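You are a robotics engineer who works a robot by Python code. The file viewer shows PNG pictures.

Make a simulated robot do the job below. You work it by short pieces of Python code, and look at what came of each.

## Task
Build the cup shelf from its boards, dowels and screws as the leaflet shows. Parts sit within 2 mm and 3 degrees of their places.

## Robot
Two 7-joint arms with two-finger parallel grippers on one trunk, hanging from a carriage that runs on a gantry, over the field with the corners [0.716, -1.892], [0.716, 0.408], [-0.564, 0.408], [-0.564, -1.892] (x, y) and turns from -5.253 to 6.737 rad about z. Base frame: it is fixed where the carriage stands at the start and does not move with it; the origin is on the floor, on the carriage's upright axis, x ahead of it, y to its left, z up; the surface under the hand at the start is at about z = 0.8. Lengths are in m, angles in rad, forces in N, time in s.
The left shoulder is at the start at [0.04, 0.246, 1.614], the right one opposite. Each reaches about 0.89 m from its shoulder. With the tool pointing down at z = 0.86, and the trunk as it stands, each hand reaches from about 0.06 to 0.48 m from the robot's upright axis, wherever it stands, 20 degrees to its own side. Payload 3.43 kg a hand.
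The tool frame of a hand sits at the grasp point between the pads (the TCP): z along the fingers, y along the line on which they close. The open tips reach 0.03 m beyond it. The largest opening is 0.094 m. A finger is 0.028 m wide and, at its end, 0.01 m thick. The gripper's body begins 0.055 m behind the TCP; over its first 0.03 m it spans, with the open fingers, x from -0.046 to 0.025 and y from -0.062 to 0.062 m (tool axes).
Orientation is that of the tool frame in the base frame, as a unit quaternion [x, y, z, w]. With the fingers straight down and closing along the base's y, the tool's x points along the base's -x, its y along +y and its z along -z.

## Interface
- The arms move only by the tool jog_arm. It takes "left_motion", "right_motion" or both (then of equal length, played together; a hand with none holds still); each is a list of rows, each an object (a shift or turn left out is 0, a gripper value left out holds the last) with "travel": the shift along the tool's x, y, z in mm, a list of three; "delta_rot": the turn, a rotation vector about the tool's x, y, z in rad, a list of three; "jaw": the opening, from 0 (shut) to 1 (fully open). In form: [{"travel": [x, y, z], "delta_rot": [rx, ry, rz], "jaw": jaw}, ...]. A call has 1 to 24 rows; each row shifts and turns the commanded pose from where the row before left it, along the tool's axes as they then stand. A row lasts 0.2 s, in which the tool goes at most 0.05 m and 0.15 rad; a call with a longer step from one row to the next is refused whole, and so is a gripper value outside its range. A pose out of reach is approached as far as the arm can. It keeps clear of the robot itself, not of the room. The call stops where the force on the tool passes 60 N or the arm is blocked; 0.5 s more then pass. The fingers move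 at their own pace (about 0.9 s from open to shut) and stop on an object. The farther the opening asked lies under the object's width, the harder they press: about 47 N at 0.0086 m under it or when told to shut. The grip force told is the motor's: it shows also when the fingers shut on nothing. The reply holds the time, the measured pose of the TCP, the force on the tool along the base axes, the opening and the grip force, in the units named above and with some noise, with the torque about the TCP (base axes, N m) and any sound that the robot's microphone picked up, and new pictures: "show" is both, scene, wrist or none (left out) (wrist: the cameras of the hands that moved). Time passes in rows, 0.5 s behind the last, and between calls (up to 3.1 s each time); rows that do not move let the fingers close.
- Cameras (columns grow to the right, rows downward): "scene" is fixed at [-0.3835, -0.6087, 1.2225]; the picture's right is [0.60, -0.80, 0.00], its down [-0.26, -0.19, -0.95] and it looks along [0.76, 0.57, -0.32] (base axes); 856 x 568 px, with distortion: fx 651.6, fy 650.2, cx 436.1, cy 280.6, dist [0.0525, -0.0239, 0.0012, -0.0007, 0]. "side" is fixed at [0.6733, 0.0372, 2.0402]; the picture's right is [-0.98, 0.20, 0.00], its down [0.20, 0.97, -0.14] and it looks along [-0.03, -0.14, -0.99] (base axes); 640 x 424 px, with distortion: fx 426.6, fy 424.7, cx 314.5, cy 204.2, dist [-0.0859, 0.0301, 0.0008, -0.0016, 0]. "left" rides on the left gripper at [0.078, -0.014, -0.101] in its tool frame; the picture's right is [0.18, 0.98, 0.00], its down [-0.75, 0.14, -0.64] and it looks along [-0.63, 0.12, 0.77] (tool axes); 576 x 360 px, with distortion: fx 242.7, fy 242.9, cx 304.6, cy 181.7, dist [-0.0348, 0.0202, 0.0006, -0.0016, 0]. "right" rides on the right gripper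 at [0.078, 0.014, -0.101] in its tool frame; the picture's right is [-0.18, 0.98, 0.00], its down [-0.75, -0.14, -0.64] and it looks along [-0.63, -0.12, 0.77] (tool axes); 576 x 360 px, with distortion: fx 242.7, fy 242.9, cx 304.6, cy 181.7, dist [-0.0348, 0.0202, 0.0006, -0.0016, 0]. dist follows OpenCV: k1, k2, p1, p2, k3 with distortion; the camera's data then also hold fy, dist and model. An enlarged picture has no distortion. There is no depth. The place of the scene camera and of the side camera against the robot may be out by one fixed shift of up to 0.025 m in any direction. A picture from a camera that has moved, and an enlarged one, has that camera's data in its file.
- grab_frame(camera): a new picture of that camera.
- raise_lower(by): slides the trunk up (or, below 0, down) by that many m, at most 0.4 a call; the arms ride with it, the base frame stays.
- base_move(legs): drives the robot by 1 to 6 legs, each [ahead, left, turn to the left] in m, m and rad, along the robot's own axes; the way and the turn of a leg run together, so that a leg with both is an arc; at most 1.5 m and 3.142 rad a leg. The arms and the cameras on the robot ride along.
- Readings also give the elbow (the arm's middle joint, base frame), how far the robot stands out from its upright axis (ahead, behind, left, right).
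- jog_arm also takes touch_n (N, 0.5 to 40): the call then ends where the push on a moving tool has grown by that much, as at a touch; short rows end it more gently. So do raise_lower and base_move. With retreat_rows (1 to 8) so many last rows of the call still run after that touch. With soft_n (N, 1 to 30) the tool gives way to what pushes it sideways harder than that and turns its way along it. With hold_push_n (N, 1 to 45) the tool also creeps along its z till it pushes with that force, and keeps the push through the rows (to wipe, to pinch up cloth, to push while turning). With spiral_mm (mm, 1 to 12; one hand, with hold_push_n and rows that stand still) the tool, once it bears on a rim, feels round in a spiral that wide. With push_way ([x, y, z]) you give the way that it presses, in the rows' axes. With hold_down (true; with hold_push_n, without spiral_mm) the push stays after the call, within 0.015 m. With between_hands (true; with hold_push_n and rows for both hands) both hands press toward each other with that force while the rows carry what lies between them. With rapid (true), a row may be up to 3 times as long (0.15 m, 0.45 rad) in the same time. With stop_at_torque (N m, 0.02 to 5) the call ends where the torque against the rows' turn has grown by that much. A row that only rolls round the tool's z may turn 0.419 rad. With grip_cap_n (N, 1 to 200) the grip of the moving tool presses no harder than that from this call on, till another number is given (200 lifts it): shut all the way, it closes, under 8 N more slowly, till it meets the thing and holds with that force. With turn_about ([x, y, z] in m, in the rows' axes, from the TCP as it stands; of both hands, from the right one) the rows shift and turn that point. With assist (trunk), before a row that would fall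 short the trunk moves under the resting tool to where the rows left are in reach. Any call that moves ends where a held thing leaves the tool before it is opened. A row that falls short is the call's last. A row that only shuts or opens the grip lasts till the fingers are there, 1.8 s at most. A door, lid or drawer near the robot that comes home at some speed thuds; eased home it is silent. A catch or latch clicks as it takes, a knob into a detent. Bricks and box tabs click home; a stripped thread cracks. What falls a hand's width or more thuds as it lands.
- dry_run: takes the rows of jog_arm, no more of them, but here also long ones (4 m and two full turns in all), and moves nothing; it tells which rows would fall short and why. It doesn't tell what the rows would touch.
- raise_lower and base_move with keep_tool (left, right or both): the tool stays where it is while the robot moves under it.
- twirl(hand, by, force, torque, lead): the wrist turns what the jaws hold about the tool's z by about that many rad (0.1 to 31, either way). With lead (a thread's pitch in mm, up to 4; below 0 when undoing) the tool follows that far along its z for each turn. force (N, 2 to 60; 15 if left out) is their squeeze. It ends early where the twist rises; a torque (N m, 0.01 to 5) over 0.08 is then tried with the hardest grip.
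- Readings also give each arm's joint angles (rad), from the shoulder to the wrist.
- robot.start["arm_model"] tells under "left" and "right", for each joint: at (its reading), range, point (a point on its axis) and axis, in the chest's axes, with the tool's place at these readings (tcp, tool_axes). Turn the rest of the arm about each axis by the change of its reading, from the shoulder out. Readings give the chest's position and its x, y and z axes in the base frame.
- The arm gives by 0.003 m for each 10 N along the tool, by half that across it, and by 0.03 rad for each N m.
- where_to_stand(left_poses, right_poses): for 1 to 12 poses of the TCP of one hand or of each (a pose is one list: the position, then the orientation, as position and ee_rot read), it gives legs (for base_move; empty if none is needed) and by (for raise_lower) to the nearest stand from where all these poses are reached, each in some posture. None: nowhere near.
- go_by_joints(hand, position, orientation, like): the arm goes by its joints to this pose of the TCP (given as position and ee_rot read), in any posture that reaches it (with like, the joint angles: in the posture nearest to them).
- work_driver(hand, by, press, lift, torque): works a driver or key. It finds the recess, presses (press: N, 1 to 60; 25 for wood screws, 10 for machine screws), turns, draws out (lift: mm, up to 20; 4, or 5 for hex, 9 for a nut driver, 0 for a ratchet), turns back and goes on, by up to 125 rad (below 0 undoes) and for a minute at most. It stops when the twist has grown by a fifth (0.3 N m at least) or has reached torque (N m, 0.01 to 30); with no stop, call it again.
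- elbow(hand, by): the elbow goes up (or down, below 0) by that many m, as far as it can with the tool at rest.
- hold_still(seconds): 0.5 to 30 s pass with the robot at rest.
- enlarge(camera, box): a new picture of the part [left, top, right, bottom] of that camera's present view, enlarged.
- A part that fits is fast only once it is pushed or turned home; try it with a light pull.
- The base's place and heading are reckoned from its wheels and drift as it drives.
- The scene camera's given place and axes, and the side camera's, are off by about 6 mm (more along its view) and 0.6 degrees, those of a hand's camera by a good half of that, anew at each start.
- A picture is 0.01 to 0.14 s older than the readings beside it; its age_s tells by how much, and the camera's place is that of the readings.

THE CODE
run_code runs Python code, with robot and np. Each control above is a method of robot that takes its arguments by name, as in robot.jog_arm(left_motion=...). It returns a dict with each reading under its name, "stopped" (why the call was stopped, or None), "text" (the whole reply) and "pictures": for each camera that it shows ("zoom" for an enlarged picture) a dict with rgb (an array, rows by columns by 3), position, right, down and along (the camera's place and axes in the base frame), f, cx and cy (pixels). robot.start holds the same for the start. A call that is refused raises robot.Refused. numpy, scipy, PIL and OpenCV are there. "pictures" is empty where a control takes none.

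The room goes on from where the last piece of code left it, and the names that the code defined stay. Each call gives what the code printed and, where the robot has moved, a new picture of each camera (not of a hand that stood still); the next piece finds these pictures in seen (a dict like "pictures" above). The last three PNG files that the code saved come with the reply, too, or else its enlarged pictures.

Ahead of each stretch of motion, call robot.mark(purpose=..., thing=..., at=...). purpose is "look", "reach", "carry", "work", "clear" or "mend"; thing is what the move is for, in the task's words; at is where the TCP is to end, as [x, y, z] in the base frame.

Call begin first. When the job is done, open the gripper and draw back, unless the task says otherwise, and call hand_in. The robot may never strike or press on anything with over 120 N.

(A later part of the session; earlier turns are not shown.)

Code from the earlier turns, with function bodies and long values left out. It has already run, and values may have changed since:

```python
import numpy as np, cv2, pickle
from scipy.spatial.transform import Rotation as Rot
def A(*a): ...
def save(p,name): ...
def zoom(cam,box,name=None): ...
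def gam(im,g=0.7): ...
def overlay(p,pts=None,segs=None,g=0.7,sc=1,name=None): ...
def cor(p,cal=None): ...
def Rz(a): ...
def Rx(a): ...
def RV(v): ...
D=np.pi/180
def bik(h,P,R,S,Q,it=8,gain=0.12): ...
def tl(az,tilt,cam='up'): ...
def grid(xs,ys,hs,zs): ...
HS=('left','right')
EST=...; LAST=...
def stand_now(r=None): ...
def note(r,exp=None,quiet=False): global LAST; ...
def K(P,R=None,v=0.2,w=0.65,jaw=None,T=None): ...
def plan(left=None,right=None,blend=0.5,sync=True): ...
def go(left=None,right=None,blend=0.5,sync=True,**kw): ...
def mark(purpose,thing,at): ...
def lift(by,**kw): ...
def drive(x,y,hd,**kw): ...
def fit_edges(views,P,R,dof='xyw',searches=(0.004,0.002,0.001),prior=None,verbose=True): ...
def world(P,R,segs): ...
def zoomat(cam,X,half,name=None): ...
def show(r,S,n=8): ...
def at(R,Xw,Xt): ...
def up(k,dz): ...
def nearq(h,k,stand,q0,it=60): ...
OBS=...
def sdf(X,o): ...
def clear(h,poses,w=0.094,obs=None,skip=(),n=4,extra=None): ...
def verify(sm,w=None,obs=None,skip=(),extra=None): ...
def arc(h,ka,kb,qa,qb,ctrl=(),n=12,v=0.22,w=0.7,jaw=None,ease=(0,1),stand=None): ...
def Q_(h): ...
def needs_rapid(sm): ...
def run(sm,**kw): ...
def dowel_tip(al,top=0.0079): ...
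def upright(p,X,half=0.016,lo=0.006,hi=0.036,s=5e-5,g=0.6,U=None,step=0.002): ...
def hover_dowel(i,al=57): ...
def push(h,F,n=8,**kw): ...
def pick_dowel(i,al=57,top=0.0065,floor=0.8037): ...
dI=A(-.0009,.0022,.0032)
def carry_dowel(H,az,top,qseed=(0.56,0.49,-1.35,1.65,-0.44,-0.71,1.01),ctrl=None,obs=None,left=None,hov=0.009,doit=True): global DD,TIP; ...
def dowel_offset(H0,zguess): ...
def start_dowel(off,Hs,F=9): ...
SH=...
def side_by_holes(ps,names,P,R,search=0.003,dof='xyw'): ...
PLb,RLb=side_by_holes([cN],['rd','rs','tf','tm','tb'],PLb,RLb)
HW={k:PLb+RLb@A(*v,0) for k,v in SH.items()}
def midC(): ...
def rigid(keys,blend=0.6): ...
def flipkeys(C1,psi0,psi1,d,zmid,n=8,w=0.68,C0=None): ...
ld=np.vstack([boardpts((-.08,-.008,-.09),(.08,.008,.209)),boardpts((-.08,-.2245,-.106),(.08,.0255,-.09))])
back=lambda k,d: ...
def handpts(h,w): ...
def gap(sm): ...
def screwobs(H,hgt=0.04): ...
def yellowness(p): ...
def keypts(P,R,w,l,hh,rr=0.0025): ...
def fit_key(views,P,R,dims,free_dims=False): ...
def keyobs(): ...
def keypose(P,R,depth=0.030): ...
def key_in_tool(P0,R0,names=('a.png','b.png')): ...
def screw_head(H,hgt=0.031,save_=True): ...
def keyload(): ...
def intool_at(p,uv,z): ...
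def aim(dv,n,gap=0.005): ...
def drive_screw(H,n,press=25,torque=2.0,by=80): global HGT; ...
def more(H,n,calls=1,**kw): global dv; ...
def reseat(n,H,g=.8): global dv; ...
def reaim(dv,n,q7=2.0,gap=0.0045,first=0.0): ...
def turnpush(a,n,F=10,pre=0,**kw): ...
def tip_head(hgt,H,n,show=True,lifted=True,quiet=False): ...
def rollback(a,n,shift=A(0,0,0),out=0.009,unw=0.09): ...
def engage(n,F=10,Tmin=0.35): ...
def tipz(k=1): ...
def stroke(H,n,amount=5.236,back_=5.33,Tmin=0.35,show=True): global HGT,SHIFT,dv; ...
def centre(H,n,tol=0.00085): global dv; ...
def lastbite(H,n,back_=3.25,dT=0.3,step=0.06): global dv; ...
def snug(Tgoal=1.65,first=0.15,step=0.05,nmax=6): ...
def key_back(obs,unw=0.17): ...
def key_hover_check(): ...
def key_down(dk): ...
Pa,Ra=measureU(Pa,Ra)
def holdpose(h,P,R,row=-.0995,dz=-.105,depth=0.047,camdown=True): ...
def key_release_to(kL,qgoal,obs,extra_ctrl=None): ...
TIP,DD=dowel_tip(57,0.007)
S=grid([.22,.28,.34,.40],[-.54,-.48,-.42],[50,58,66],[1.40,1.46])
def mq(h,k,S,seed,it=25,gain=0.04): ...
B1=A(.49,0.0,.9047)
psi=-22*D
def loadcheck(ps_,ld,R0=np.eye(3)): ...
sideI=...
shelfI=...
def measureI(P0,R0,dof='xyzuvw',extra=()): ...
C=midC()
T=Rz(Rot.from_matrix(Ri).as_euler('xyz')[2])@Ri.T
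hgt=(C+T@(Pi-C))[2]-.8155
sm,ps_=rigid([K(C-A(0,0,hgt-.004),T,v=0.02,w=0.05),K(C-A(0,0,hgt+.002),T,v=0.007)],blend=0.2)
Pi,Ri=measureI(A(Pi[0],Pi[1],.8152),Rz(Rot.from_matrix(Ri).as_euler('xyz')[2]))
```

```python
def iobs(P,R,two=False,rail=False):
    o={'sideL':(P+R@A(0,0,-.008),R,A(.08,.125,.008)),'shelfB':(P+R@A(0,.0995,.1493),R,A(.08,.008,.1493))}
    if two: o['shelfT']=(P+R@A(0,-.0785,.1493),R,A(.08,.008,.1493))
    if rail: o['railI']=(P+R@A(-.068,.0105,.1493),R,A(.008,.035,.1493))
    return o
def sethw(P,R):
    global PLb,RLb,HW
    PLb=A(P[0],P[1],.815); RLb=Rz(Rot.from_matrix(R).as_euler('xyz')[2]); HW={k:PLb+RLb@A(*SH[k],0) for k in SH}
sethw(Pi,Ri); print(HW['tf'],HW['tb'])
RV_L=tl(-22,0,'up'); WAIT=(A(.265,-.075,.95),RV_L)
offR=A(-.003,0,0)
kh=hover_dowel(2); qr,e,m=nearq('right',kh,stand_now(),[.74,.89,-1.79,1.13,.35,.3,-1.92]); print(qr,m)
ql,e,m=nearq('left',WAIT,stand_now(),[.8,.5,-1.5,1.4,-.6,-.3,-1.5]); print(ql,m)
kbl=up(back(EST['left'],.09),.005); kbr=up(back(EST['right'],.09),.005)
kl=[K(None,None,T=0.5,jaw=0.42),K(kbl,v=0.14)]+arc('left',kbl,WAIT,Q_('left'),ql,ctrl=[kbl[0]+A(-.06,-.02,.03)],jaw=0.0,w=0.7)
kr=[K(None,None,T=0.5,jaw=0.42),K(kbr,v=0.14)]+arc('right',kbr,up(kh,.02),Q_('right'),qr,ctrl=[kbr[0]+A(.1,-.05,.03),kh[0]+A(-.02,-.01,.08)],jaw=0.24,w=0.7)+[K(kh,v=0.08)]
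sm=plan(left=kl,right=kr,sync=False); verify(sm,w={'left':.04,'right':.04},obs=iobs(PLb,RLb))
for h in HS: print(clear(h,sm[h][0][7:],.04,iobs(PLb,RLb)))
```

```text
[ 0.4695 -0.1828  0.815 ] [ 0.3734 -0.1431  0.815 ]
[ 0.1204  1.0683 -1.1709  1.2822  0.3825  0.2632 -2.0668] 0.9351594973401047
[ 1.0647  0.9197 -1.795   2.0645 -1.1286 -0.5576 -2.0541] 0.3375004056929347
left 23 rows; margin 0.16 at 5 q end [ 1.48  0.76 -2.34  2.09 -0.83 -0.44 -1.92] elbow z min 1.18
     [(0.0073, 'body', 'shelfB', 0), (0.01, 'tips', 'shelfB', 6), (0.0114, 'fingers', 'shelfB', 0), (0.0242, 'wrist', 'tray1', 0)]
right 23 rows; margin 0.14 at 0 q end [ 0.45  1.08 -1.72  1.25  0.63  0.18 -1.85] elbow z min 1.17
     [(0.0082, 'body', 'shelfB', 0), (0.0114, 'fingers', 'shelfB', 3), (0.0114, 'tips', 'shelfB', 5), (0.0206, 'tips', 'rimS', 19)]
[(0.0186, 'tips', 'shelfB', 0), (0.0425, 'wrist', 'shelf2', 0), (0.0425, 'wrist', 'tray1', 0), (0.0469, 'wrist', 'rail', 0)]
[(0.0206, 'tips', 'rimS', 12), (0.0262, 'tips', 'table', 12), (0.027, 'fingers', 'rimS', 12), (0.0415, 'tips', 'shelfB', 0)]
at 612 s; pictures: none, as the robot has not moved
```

```python
WAIT=(A(.28,-.06,.92),RV_L); ql,e,m=nearq('left',WAIT,stand_now(),[.8,.5,-1.5,1.4,-.6,-.3,-1.5])
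kl=[K(None,None,T=0.5,jaw=0.42),K(kbl,v=0.14)]+arc('left',kbl,WAIT,Q_('left'),ql,ctrl=[kbl[0]+A(-.07,-.02,.02)],jaw=0.0,w=0.7)
sm=plan(left=kl,right=kr,sync=False); verify(sm,w={'left':.04,'right':.04},obs=iobs(PLb,RLb))
c=clear('left',sm['left'][0][7:],.04,iobs(PLb,RLb)); print(c); assert c[0][0]>0.012
mark('reach','dowel',kh[0]-A(0,0,.022)); r=run(sm)
Pi,Ri=side_by_holes([zoomat('side',HW['tm'],0.1),zoomat('scene',HW['tm'],0.09)],['tf','tm','tb','rd','rs'],PLb,RLb); sethw(Pi,Ri)
pick_dowel(2)
```

```text
left 22 rows; margin 0.16 at 14 q end [ 1.42  0.68 -2.34  1.96 -0.77 -0.41 -1.95] elbow z min 1.18
     [(0.0073, 'body', 'shelfB', 0), (0.0111, 'tips', 'shelfB', 6), (0.0114, 'fingers', 'shelfB', 0), (0.0242, 'wrist', 'tray1', 0)]
right 22 rows; margin 0.14 at 0 q end [ 0.45  1.08 -1.72  1.25  0.63  0.18 -1.85] elbow z min 1.17
     [(0.0082, 'body', 'shelfB', 0), (0.0114, 'fingers', 'shelfB', 3), (0.0114, 'tips', 'shelfB', 5), (0.0206, 'tips', 'rimS', 19)]
[(0.0222, 'tips', 'shelfB', 0), (0.0459, 'wrist', 'shelf2', 0), (0.0459, 'wrist', 'tray1', 0), (0.0485, 'cam', 'shelfB', 10)]
L [ 0.2798 -0.058   0.9251] F [-0.4, -0.7, -0.5] T [-0.02, -0.03, 0.0] w 0.0003 32.6 q [ 1.31  0.75 -2.16  1.95 -0.9  -0.43 -1.99]  off [-0.2  2.   5.1] mm [-15.   9.  10.] mrad
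R [ 0.9278 -0.2397  0.8506] F [0.4, 0.0, -0.4] T [0.0, 0.0, 0.0] w 0.0222 0.1 q [ 0.44  1.08 -1.69  1.24  0.59  0.2  -1.86]  off [-0.2  1.4 -3.2] mm [-16.  10.   9.] mrad
t 617.7 stand [ 0.36  -0.441  1.152  1.444] stopped: None ["left joints allow a turn about the tool's z of: [1.047, -5.236]", "right joints allow a turn about the tool's z of: [6.283, -1.396]", 'stops so far: 2']
side by holes [ 0.4513 -0.0894  0.815 ] [  0.     0.   -22.68] 8 max px 1.46
dowel [ 0.9272 -0.2133  0.8077] yaw 0.2 l,r [0.0299 0.0043] med px 0.36
L [ 0.2798 -0.0579  0.9251] F [0.4, 0.2, -0.2] T [-0.02, 0.0, -0.03] w 0.0003 33.6 q [ 1.31  0.75 -2.16  1.95 -0.9  -0.43 -1.99]  off [0.1 0.2 0. ] mm [0. 0. 2.] mrad
R [ 0.9284 -0.2389  0.8329] F [0.4, -0.3, 0.4] T [0.04, -0.03, 0.01] w 0.0222 0.0 q [ 0.4   1.   -1.67  1.12  0.63  0.22 -1.84]  off [0.8 0.3 7.1] mm [4. 2. 3.] mrad
t 620.0 stand [ 0.36  -0.441  1.152  1.444] stopped: stopped in row 8 (right hand): the force on the tool changed by as much as was asked; the commanded pose now lies on the row's line, as far along as the tool got ["right joints allow a turn about the tool's z of: [6.283, -1.571]", 'stops so far: 2', "stopped in row 8 (right hand): the force on the tool changed by as much as was asked; the commanded pose now lies on the row's line, as far along as the tool got"]
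corner A [ 0.9284 -0.2213  0.8049] aim [ 0.9277 -0.2216  0.8037]
L [ 0.2799 -0.0578  0.9252] F [-0.4, 0.6, -0.2] T [-0.01, 0.01, -0.01] w 0.0003 33.6 q [ 1.31  0.75 -2.16  1.95 -0.9  -0.43 -1.99]  off [0.  0.1 0.1] mm [0. 0. 1.] mrad
R [ 0.9284 -0.2389  0.8329] F [0.3, -0.1, 0.4] T [0.01, -0.04, -0.01] w 0.0061 47.3 q [ 0.4   1.   -1.67  1.12  0.63  0.22 -1.84]  off [0.1 0.  0. ] mm [0. 0. 0.] mrad
t 620.7 stand [ 0.36  -0.441  1.152  1.444] stopped: None ["right joints allow a turn about the tool's z of: [6.283, -1.571]", 'stops so far: 2']
at 621 s; pictures: scene, right, left, side, a.png
```

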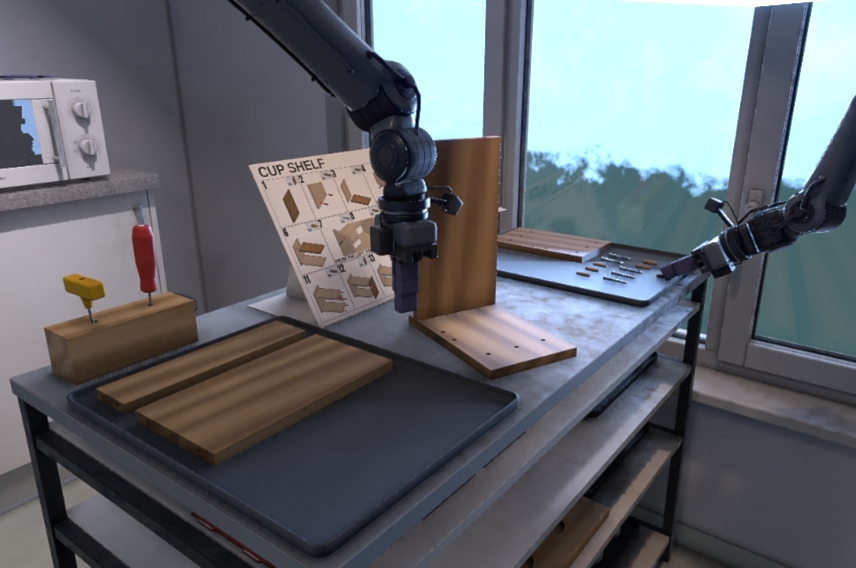

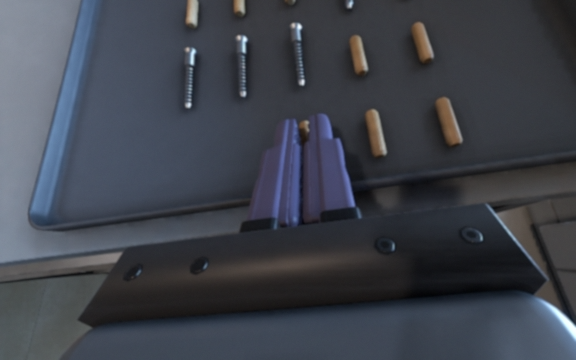

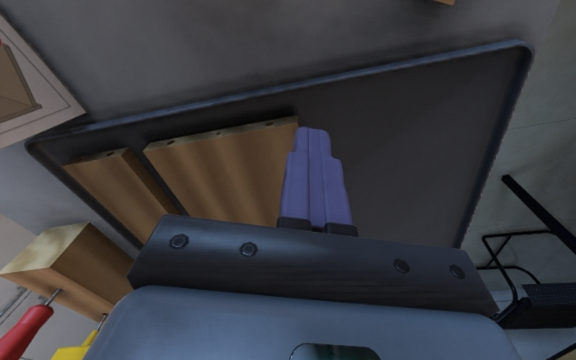

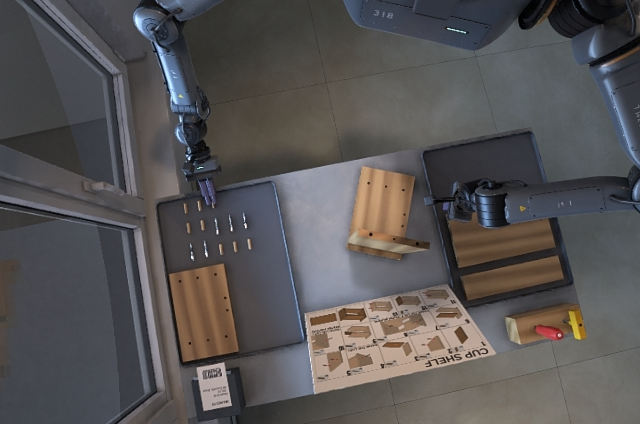

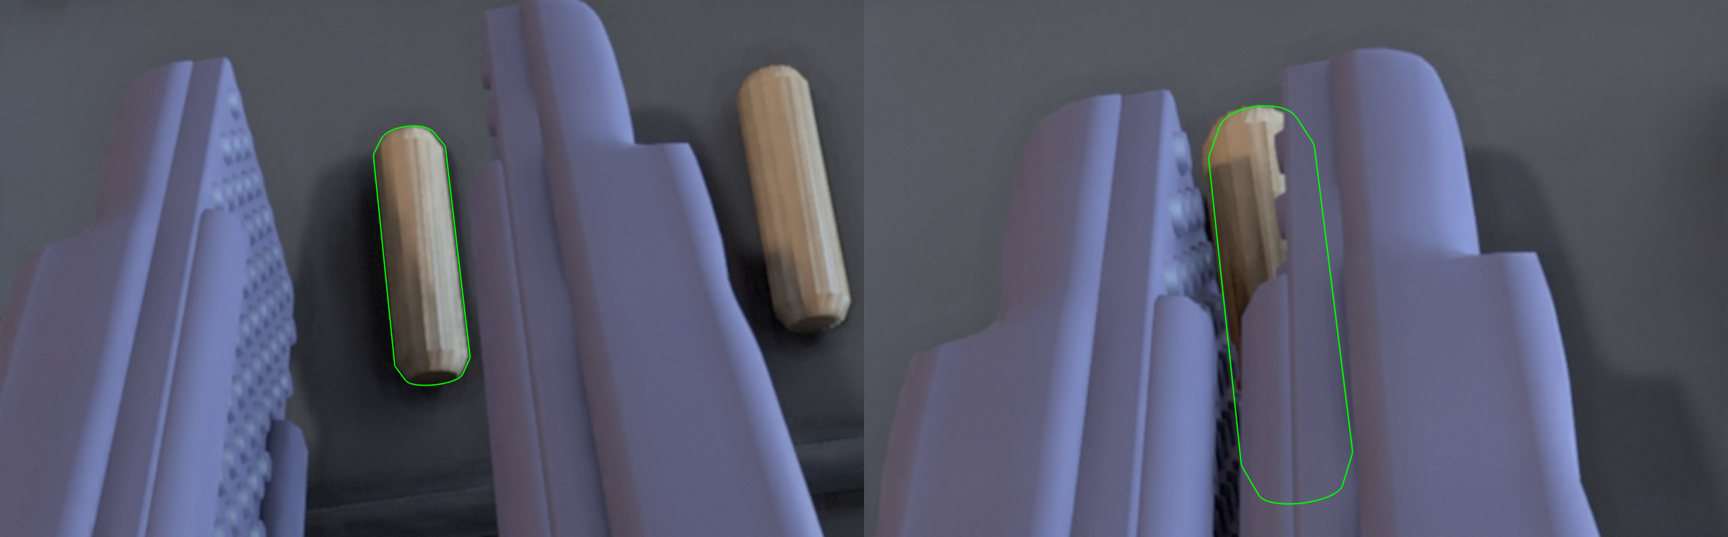

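```python
print(dI)
r=carry_dowel(HW['tb'],100,0.0075,obs=iobs(PLb,RLb),ctrl=[EST['right'][0]+A(-.03,0,.13),HW['tb']+A(.10,-.06,.17)])
off,Hs_=dowel_offset(HW['tb'],0.010)
cN=zoomat('scene',Hs_+A(0,0,.02),0.05); im,U=upright(cN,Hs_,hi=.044,s=7e-5); save(im,'a.png')
save(gam(zoom('right',[245,70,373,150])['rgb']),'b.png')
```

```text
[-0.0009  0.0022  0.0032]
right 22 rows; margin 0.35 at 21 q end [-0.09  0.15 -1.22  1.61  0.57 -0.87  0.08] elbow z min 1.1
     [(0.0084, 'tips', 'rimS', 0), (0.0102, 'tips', 'table', 0), (0.0109, 'fingers', 'rimS', 0), (0.0195, 'tips', 'sideL', 21)]
hands apart (0.085, 18)
L [ 0.2798 -0.0578  0.9252] F [-0.4, 1.0, 0.0] T [0.01, -0.01, -0.02] w 0.0003 33.5 q [ 1.31  0.75 -2.16  1.95 -0.9  -0.43 -1.99]  off [-0.1  0.1  0. ] mm [0. 0. 1.] mrad
R [ 0.3759 -0.1628  0.8677] F [-0.2, 0.1, 0.3] T [0.01, 0.0, 0.01] w 0.0061 47.0 q [-0.1   0.14 -1.2   1.61  0.57 -0.87  0.06]  off [-0.8  1.   0.9] mm [-2. -2. -4.] mrad
t 625.5 stand [ 0.36  -0.441  1.152  1.443] stopped: None ["right joints allow a turn about the tool's z of: [1.222, -5.76]", 'stops so far: 2']
scene lateral -3.58 width 7.65 v.U -0.73 tip-hole mm [ 0.1358  4.3036 11.1996]
at 626 s; pictures: scene, right, side, a.png, b.png
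```

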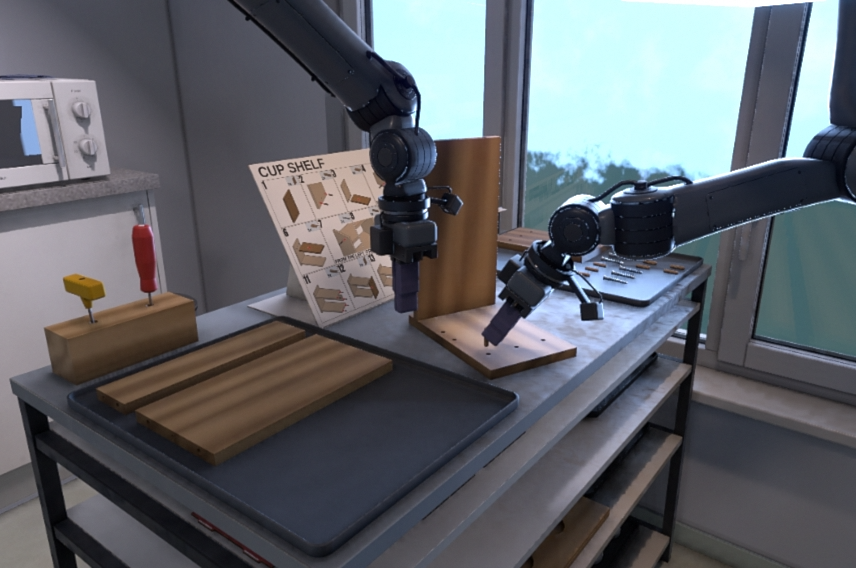

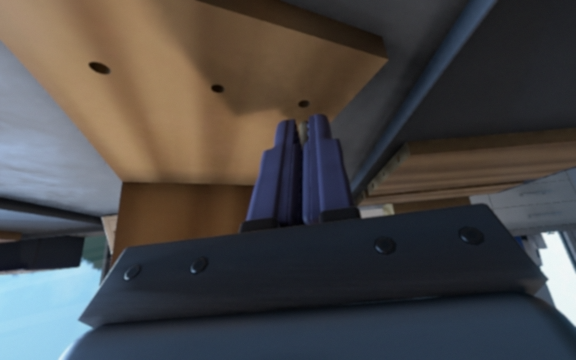

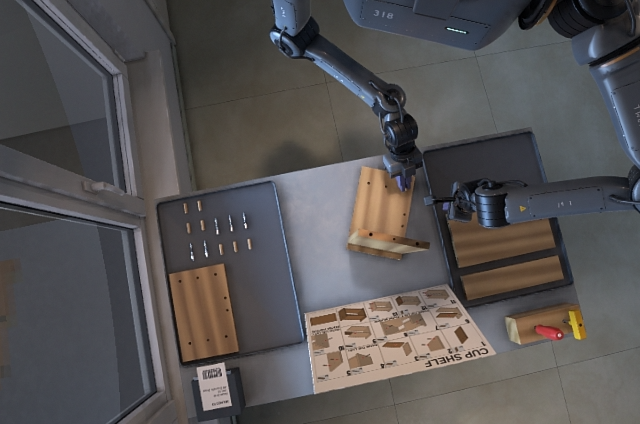

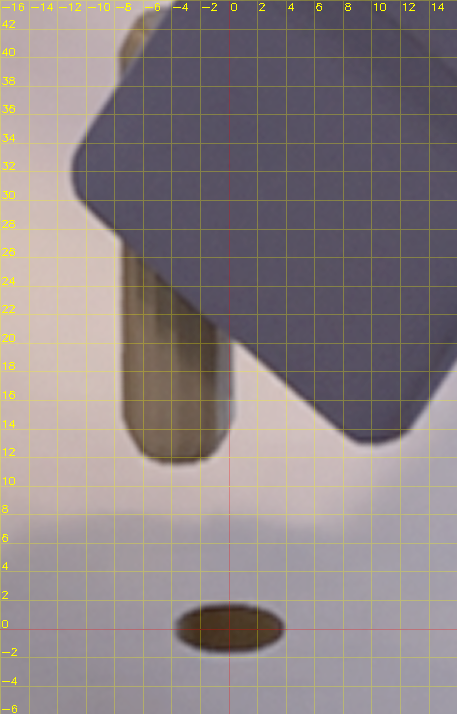

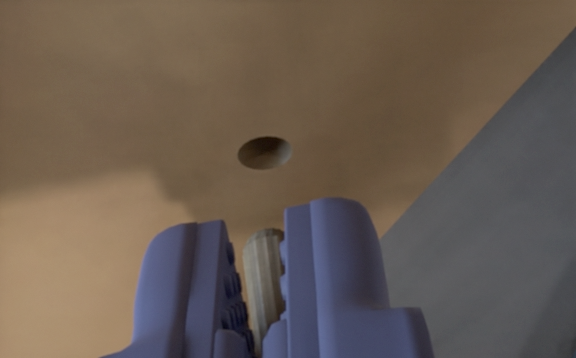

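```python
start_dowel(off,Hs_)
```

```text
L [ 0.2799 -0.0578  0.9252] F [-0.3, -0.8, -0.3] T [0.0, -0.01, -0.01] w 0.0003 33.9 q [ 1.31  0.75 -2.16  1.95 -0.9  -0.43 -1.99]  off [0.2 0.  0. ] mm [0. 0. 0.] mrad
R [ 0.3769 -0.1656  0.8515] F [0.9, 0.2, -2.0] T [-0.02, 0.01, -0.04] w 0.0061 47.3 q [-0.11  0.14 -1.19  1.56  0.54 -0.81  0.09]  off [1.1 1.5 6.5] mm [ 5.  3. -4.] mrad
t 628.8 stand [ 0.36  -0.441  1.152  1.443] stopped: stopped in row 14 (right hand): the force on the tool changed by as much as was asked; the commanded pose now lies on the row's line, as far along as the tool got ["right joints allow a turn about the tool's z of: [1.222, -5.76]", 'stops so far: 2', "stopped in row 14 (right hand): the force on the tool changed by as much as was asked; the commanded pose now lies on the row's line, as far along as the tool got"]
depth by reading mm 5.0
at 629 s; pictures: scene, right, side, a.png
```

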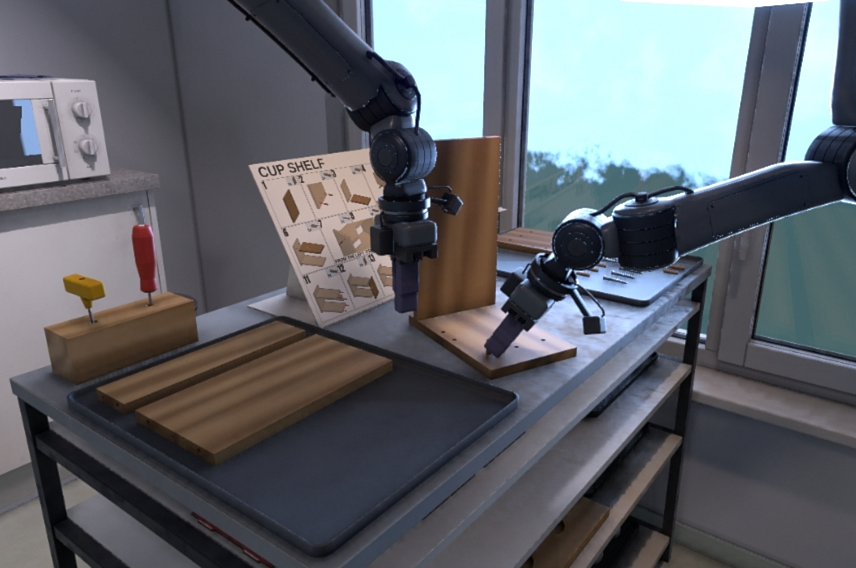

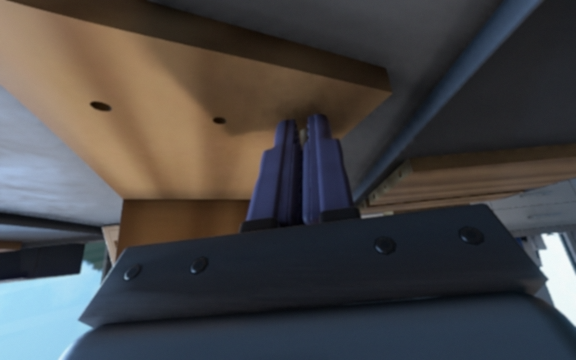

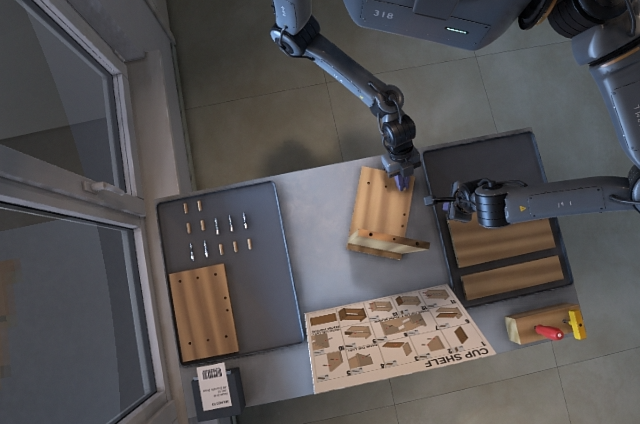

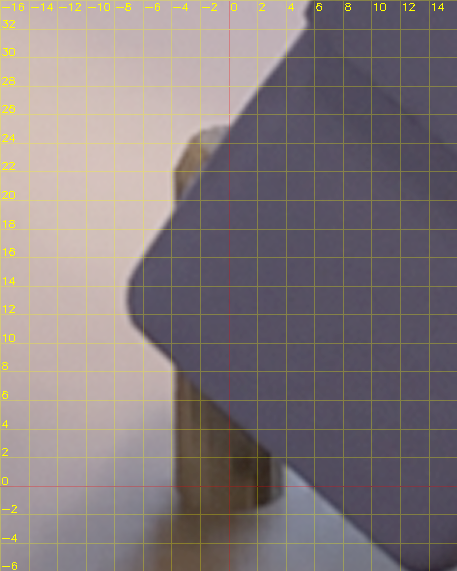

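```python
def leave_dowel(knext,qnext,Hd,obs,top=0.024,delay=2.4,jaw=0.24,ctrl=None,Rl=None):
    k0=EST['right']; k1=(k0[0]+A(0,0,.035)-k0[1][:,2]*.01,k0[1])
    kr=[K(None,None,T=0.6,jaw=0.24),K(k1,v=0.08)]+arc('right',k1,up(knext,.02),Q_('right'),qnext,ctrl=ctrl or [k1[0]+A(.10,-.04,.10),knext[0]+A(-.03,0,.11)],w=1.0,jaw=jaw)+[K(knext,v=0.08)]
    kp=(Hd+A(0,0,top+.03+.006),RV_L if Rl is None else Rl)
    kl=[K(None,None,T=delay),K(up(kp,.02),v=0.14),K(kp,v=0.05)]
    sm=plan(left=kl,right=kr,sync=False); verify(sm,obs=obs,w={'right':.024}); g=gap(sm); print('hands apart',g); assert g[0]>0.03
    return sm,kp
kh=hover_dowel(3); qr,e,m=nearq('right',kh,stand_now(),[.44,1.08,-1.69,1.24,.59,.2,-1.86])
sm,kp=leave_dowel(kh,qr,Hs_,iobs(PLb,RLb))
mark('reach','dowel',kh[0]-A(0,0,.022)); r=run(sm)
cN=zoomat('scene',Hs_+A(0,0,.02),0.05); im,U=upright(cN,Hs_,half=.022,hi=.044,s=8e-5); save(im,'a.png')
save(gam(zoom('left',[245,70,373,150])['rgb']),'b.png')
```

```text
left 26 rows; margin 0.4 at 0 q end [ 1.14  0.4  -2.13  1.81 -0.93 -0.55 -1.77] elbow z min 1.29
     [(0.03, 'tips', 'sideL', 21), (0.0455, 'tips', 'table', 21), (0.06, 'fingers', 'sideL', 21), (0.063, 'tips', 'tray1', 16)]
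right 26 rows; margin 0.34 at 1 q end [ 0.45  1.06 -1.68  1.1   0.6   0.28 -1.79] elbow z min 1.1
     [(0.0037, 'tips', 'sideL', 0), (0.0192, 'tips', 'table', 0), (0.0206, 'tips', 'rimS', 25), (0.027, 'fingers', 'rimS', 25)]
hands apart (0.09, 5)
L [ 0.3725 -0.1429  0.8727] F [-1.2, 1.2, 0.4] T [0.02, -0.01, 0.01] w 0.0003 34.0 q [ 1.12  0.4  -2.12  1.8  -0.94 -0.56 -1.77]  off [-0.3 -1.3 -2.3] mm [ 4. -1.  2.] mrad
R [ 0.9701 -0.2392  0.8543] F [-0.5, -0.7, -0.9] T [0.02, -0.01, -0.02] w 0.0222 0.0 q [ 0.44  1.06 -1.66  1.11  0.58  0.29 -1.8 ]  off [0.1 1.9 0.5] mm [-6.  3.  3.] mrad
t 635.3 stand [ 0.36  -0.441  1.152  1.443] stopped: None ["left joints allow a turn about the tool's z of: [1.396, -5.236]", "right joints allow a turn about the tool's z of: [6.283, -1.571]", 'stops so far: 2']
at 635 s; pictures: scene, right, left, side, a.png, b.png
```

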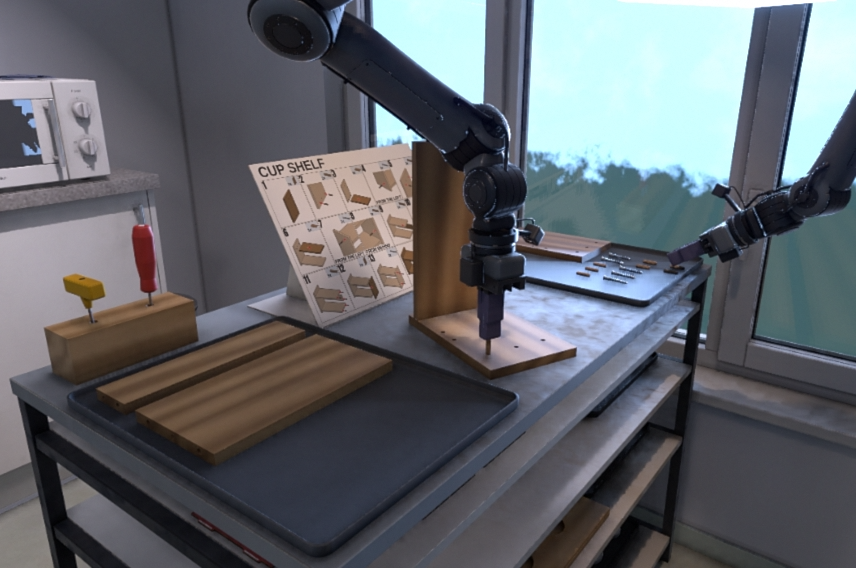

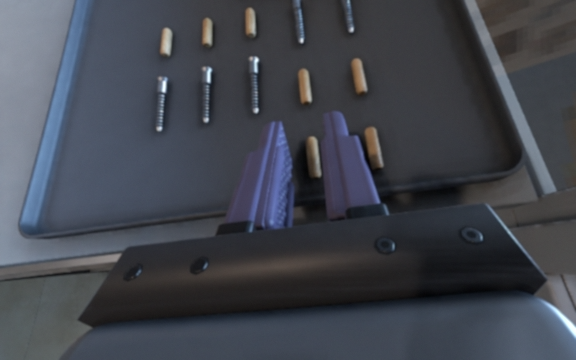

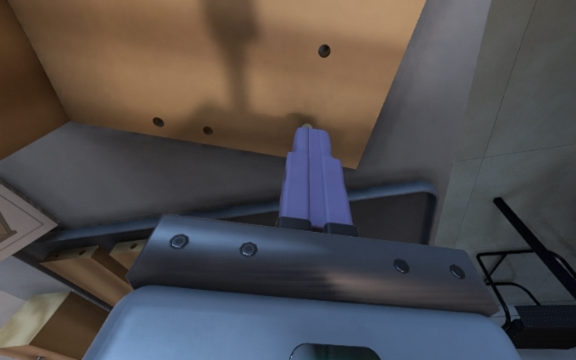

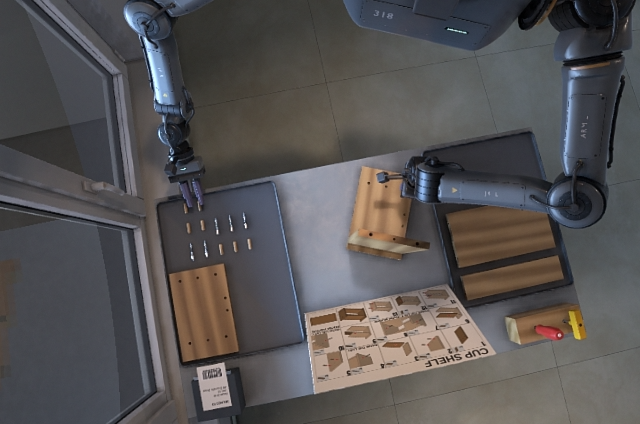

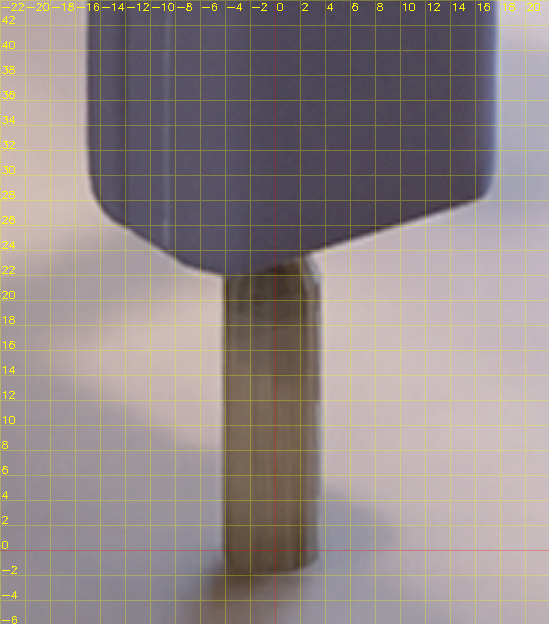

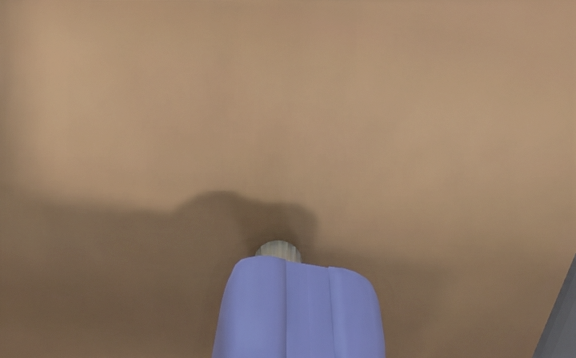

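```python
def dowel_height(H,name='b.png',lo=.006):
    cN=zoomat('scene',H+A(0,0,.02),0.05); im,U=upright(cN,H,hi=.034,s=7e-5); save(im,name)
mark('work','dowel',EST['left'][0]-A(0,0,.009))
r=push('left',32,9)
mark('clear','dowel',A(.32,-.11,.91))
P,R=EST['left']; EST['left']=(P-A(0,0,LAST['left_wrist_force'][2])*0.00034,R)
r=go(left=[K(P+A(0,0,.02),R,v=0.08),K(A(.32,-.11,.91),R,v=0.15)],blend=0.3,check=False)
Pi,Ri=side_by_holes([zoomat('side',HW['tm'],0.1),zoomat('scene',HW['tm'],0.09)],['tf','tm'],PLb,RLb); sethw(Pi,Ri)
dowel_height(HW['tb'])
pick_dowel(3)
```

```text
L [ 0.3724 -0.1428  0.8648] F [-6.2, -3.6, 30.3] T [-0.05, 0.16, 0.06] w 0.0003 33.9 q [ 1.11  0.39 -2.12  1.77 -0.92 -0.55 -1.79] 
R [ 0.9678 -0.2386  0.853 ] F [-1.2, 0.0, -0.3] T [0.01, 0.0, 0.0] w 0.0222 0.0 q [ 0.44  1.06 -1.66  1.11  0.58  0.29 -1.8 ] 
t 637.3 stand [ 0.359 -0.441  1.152  1.444] stopped: None ["left joints allow a turn about the tool's z of: [1.396, -6.283]", 'stops so far: 2']
L [ 0.3198 -0.1108  0.9098] F [-0.2, 0.6, -0.4] T [0.01, 0.02, 0.0] w 0.0003 33.7 q [ 1.22  0.61 -2.13  1.96 -0.94 -0.55 -1.84]  off [-0.3 -1.7 -0.3] mm [ 1. -4. -0.] mrad
R [ 0.9693 -0.2387  0.8545] F [0.2, -0.1, 0.0] T [-0.01, -0.04, 0.02] w 0.0222 0.0 q [ 0.44  1.06 -1.66  1.11  0.58  0.29 -1.8 ]  off [ 1.5 -0.1  1.5] mm [-1. -2. -3.] mrad
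t 639.1 stand [ 0.359 -0.439  1.152  1.443] stopped: None ["left joints allow a turn about the tool's z of: [1.222, -5.061]", 'stops so far: 2']
side by holes [ 0.4517 -0.0893  0.815 ] [  0.     0.   -22.87] 4 max px 0.96
dowel [ 0.9693 -0.2137  0.8077] yaw 0.6 l,r [0.0299 0.0044] med px 0.33
L [ 0.3198 -0.1113  0.9096] F [-0.5, 0.6, -0.2] T [0.02, -0.01, -0.01] w 0.0003 33.1 q [ 1.22  0.61 -2.13  1.96 -0.94 -0.55 -1.84]  off [-0.  -0.8 -0.5] mm [ 1. -2. -0.] mrad
R [ 0.969  -0.239   0.8317] F [-0.4, -0.1, 0.2] T [-0.04, 0.0, -0.01] w 0.0222 0.0 q [ 0.4   0.98 -1.63  0.99  0.61  0.32 -1.78]  off [ 0.2 -0.5  5.9] mm [-1. -3.  4.] mrad
t 641.5 stand [ 0.359 -0.439  1.152  1.443] stopped: stopped in row 9 (right hand): the force on the tool changed by as much as was asked; the commanded pose now lies on the row's line, as far along as the tool got ["right joints allow a turn about the tool's z of: [6.283, -1.745]", 'stops so far: 2', "stopped in row 9 (right hand): the force on the tool changed by as much as was asked; the commanded pose now lies on the row's line, as far along as the tool got"]
corner A [ 0.9692 -0.2215  0.8036] aim [ 0.969  -0.221   0.8037]
L [ 0.3198 -0.1115  0.9095] F [-0.1, 0.1, 0.5] T [-0.03, 0.0, 0.0] w 0.0003 34.1 q [ 1.22  0.61 -2.13  1.96 -0.94 -0.55 -1.84]  off [-0.1 -0.4 -0.2] mm [ 0. -1. -0.] mrad
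R [ 0.969  -0.239   0.8317] F [-0.8, 0.2, 0.3] T [0.01, 0.0, -0.01] w 0.0063 47.1 q [ 0.4   0.98 -1.63  0.99  0.61  0.32 -1.78]  off [0. 0. 0.] mm [ 1. -1. -1.] mrad
t 642.5 stand [ 0.359 -0.439  1.152  1.443] stopped: None ["right joints allow a turn about the tool's z of: [6.283, -1.745]", 'stops so far: 2']
at 643 s; pictures: scene, right, left, side, b.png, a.png
```

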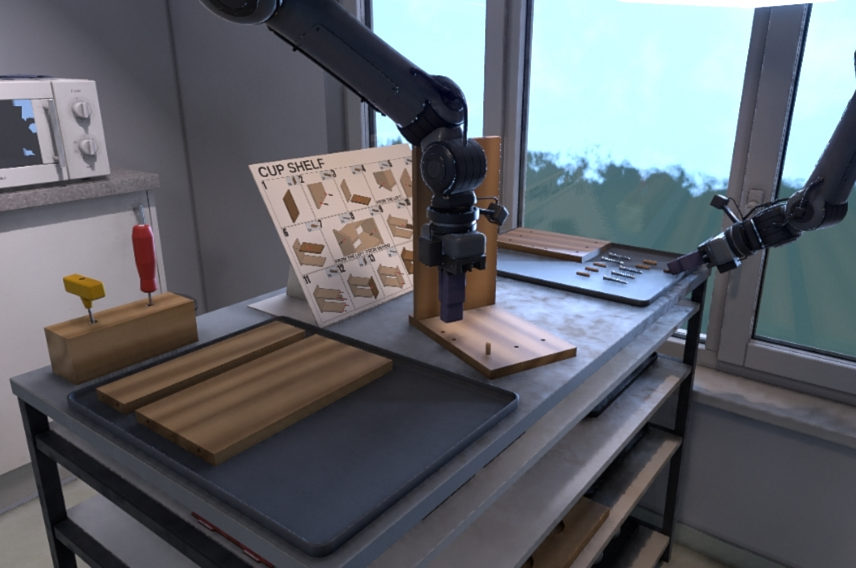

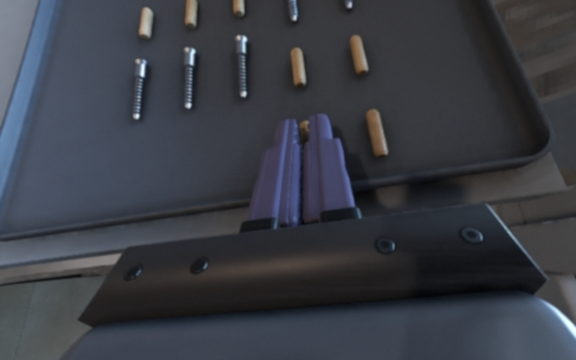

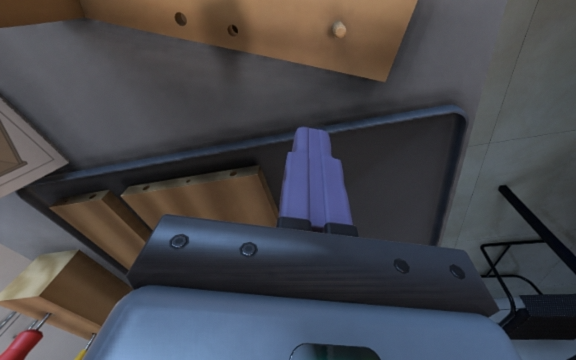

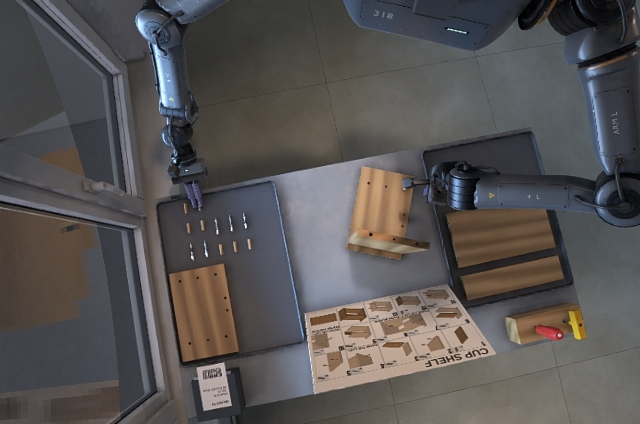

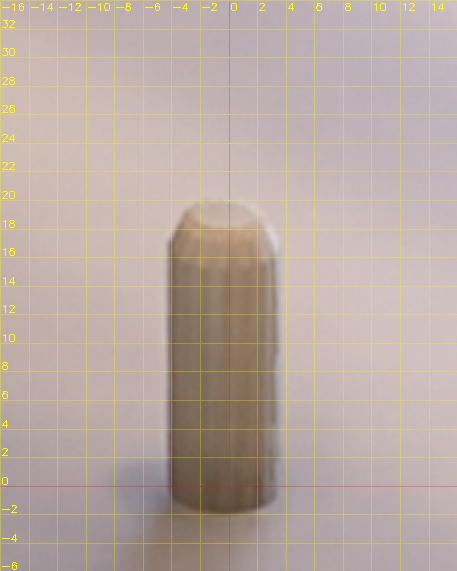

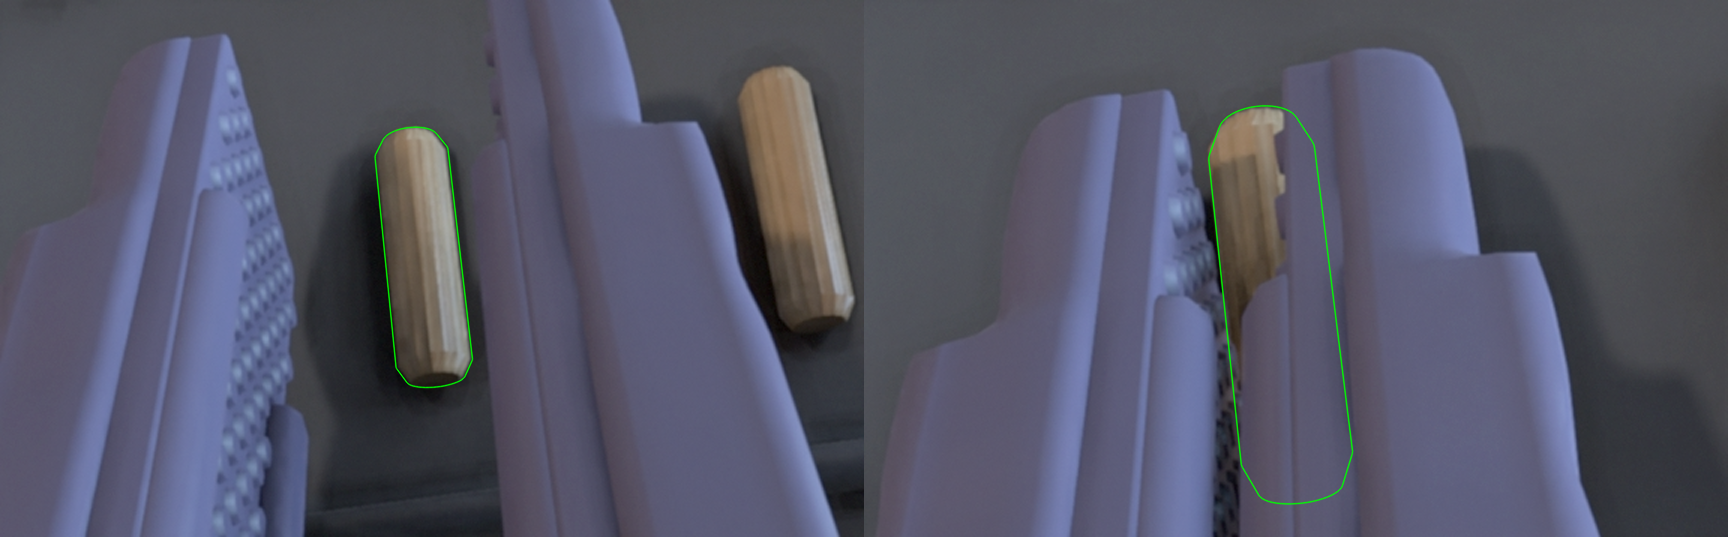

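```python
dI=A(-.001,-.001,.001)
r=carry_dowel(HW['tf'],100,0.0075,qseed=(-0.1,0.3,-1.2,1.6,0.5,-0.85,0.0),obs=iobs(PLb,RLb),ctrl=[EST['right'][0]+A(-.03,0,.13),HW['tf']+A(.10,-.05,.15)])
off,Hs_=dowel_offset(HW['tf'],0.009)
cN=zoomat('scene',Hs_+A(0,0,.02),0.05); im,U=upright(cN,Hs_,hi=.044,s=7e-5); save(im,'b.png')
assert np.linalg.norm(off[:2])<0.005 and 0.005<off[2]<0.014
start_dowel(off,Hs_)
```

```text
right 21 rows; margin 0.41 at 12 q end [ 0.    0.51 -1.3   1.83  0.4  -0.87  0.4 ] elbow z min 1.13
     [(0.0074, 'tips', 'rimS', 0), (0.009, 'tips', 'table', 0), (0.0098, 'fingers', 'rimS', 0), (0.0173, 'tips', 'sideL', 20)]
hands apart (0.084, 17)
L [ 0.3198 -0.1116  0.9095] F [-0.3, -0.5, -0.1] T [-0.03, 0.0, 0.02] w 0.0003 33.4 q [ 1.22  0.61 -2.13  1.96 -0.94 -0.55 -1.84]  off [ 0.  -0.2 -0.1] mm [ 0. -1. -0.] mrad
R [ 0.4729 -0.2064  0.8653] F [-0.3, 0.0, -0.3] T [-0.01, 0.0, 0.0] w 0.0063 47.1 q [-0.    0.5  -1.28  1.82  0.38 -0.87  0.4 ]  off [1.1 0.3 0.5] mm [-5.  2.  2.] mrad
t 647.2 stand [ 0.359 -0.441  1.152  1.444] stopped: None ["right joints allow a turn about the tool's z of: [2.618, -5.061]", 'stops so far: 2']
scene lateral 0.58 width 7.75 v.U -0.77 tip-hole mm [ 0.7695 -0.2534  8.7678]
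L [ 0.3197 -0.1116  0.9094] F [0.4, 0.5, 0.1] T [-0.02, -0.03, -0.01] w 0.0003 33.4 q [ 1.22  0.61 -2.13  1.96 -0.94 -0.55 -1.84]  off [-0.1 -0.1 -0.1] mm [ 0. -0. -0.] mrad
R [ 0.4728 -0.2062  0.8489] F [1.1, -1.3, 1.6] T [-0.01, 0.02, -0.01] w 0.0063 47.5 q [-0.01  0.48 -1.28  1.77  0.37 -0.83  0.41]  off [ 0.7 -0.   3.9] mm [-1.  1. -2.] mrad
t 650.1 stand [ 0.359 -0.441  1.152  1.443] stopped: stopped in row 12 (right hand): the force on the tool changed by as much as was asked; the commanded pose now lies on the row's line, as far along as the tool got ["right joints allow a turn about the tool's z of: [2.618, -5.061]", 'stops so far: 2', "stopped in row 12 (right hand): the force on the tool changed by as much as was asked; the commanded pose now lies on the row's line, as far along as the tool got"]
depth by reading mm 7.6
at 650 s; pictures: scene, right, side, b.png, a.png
```

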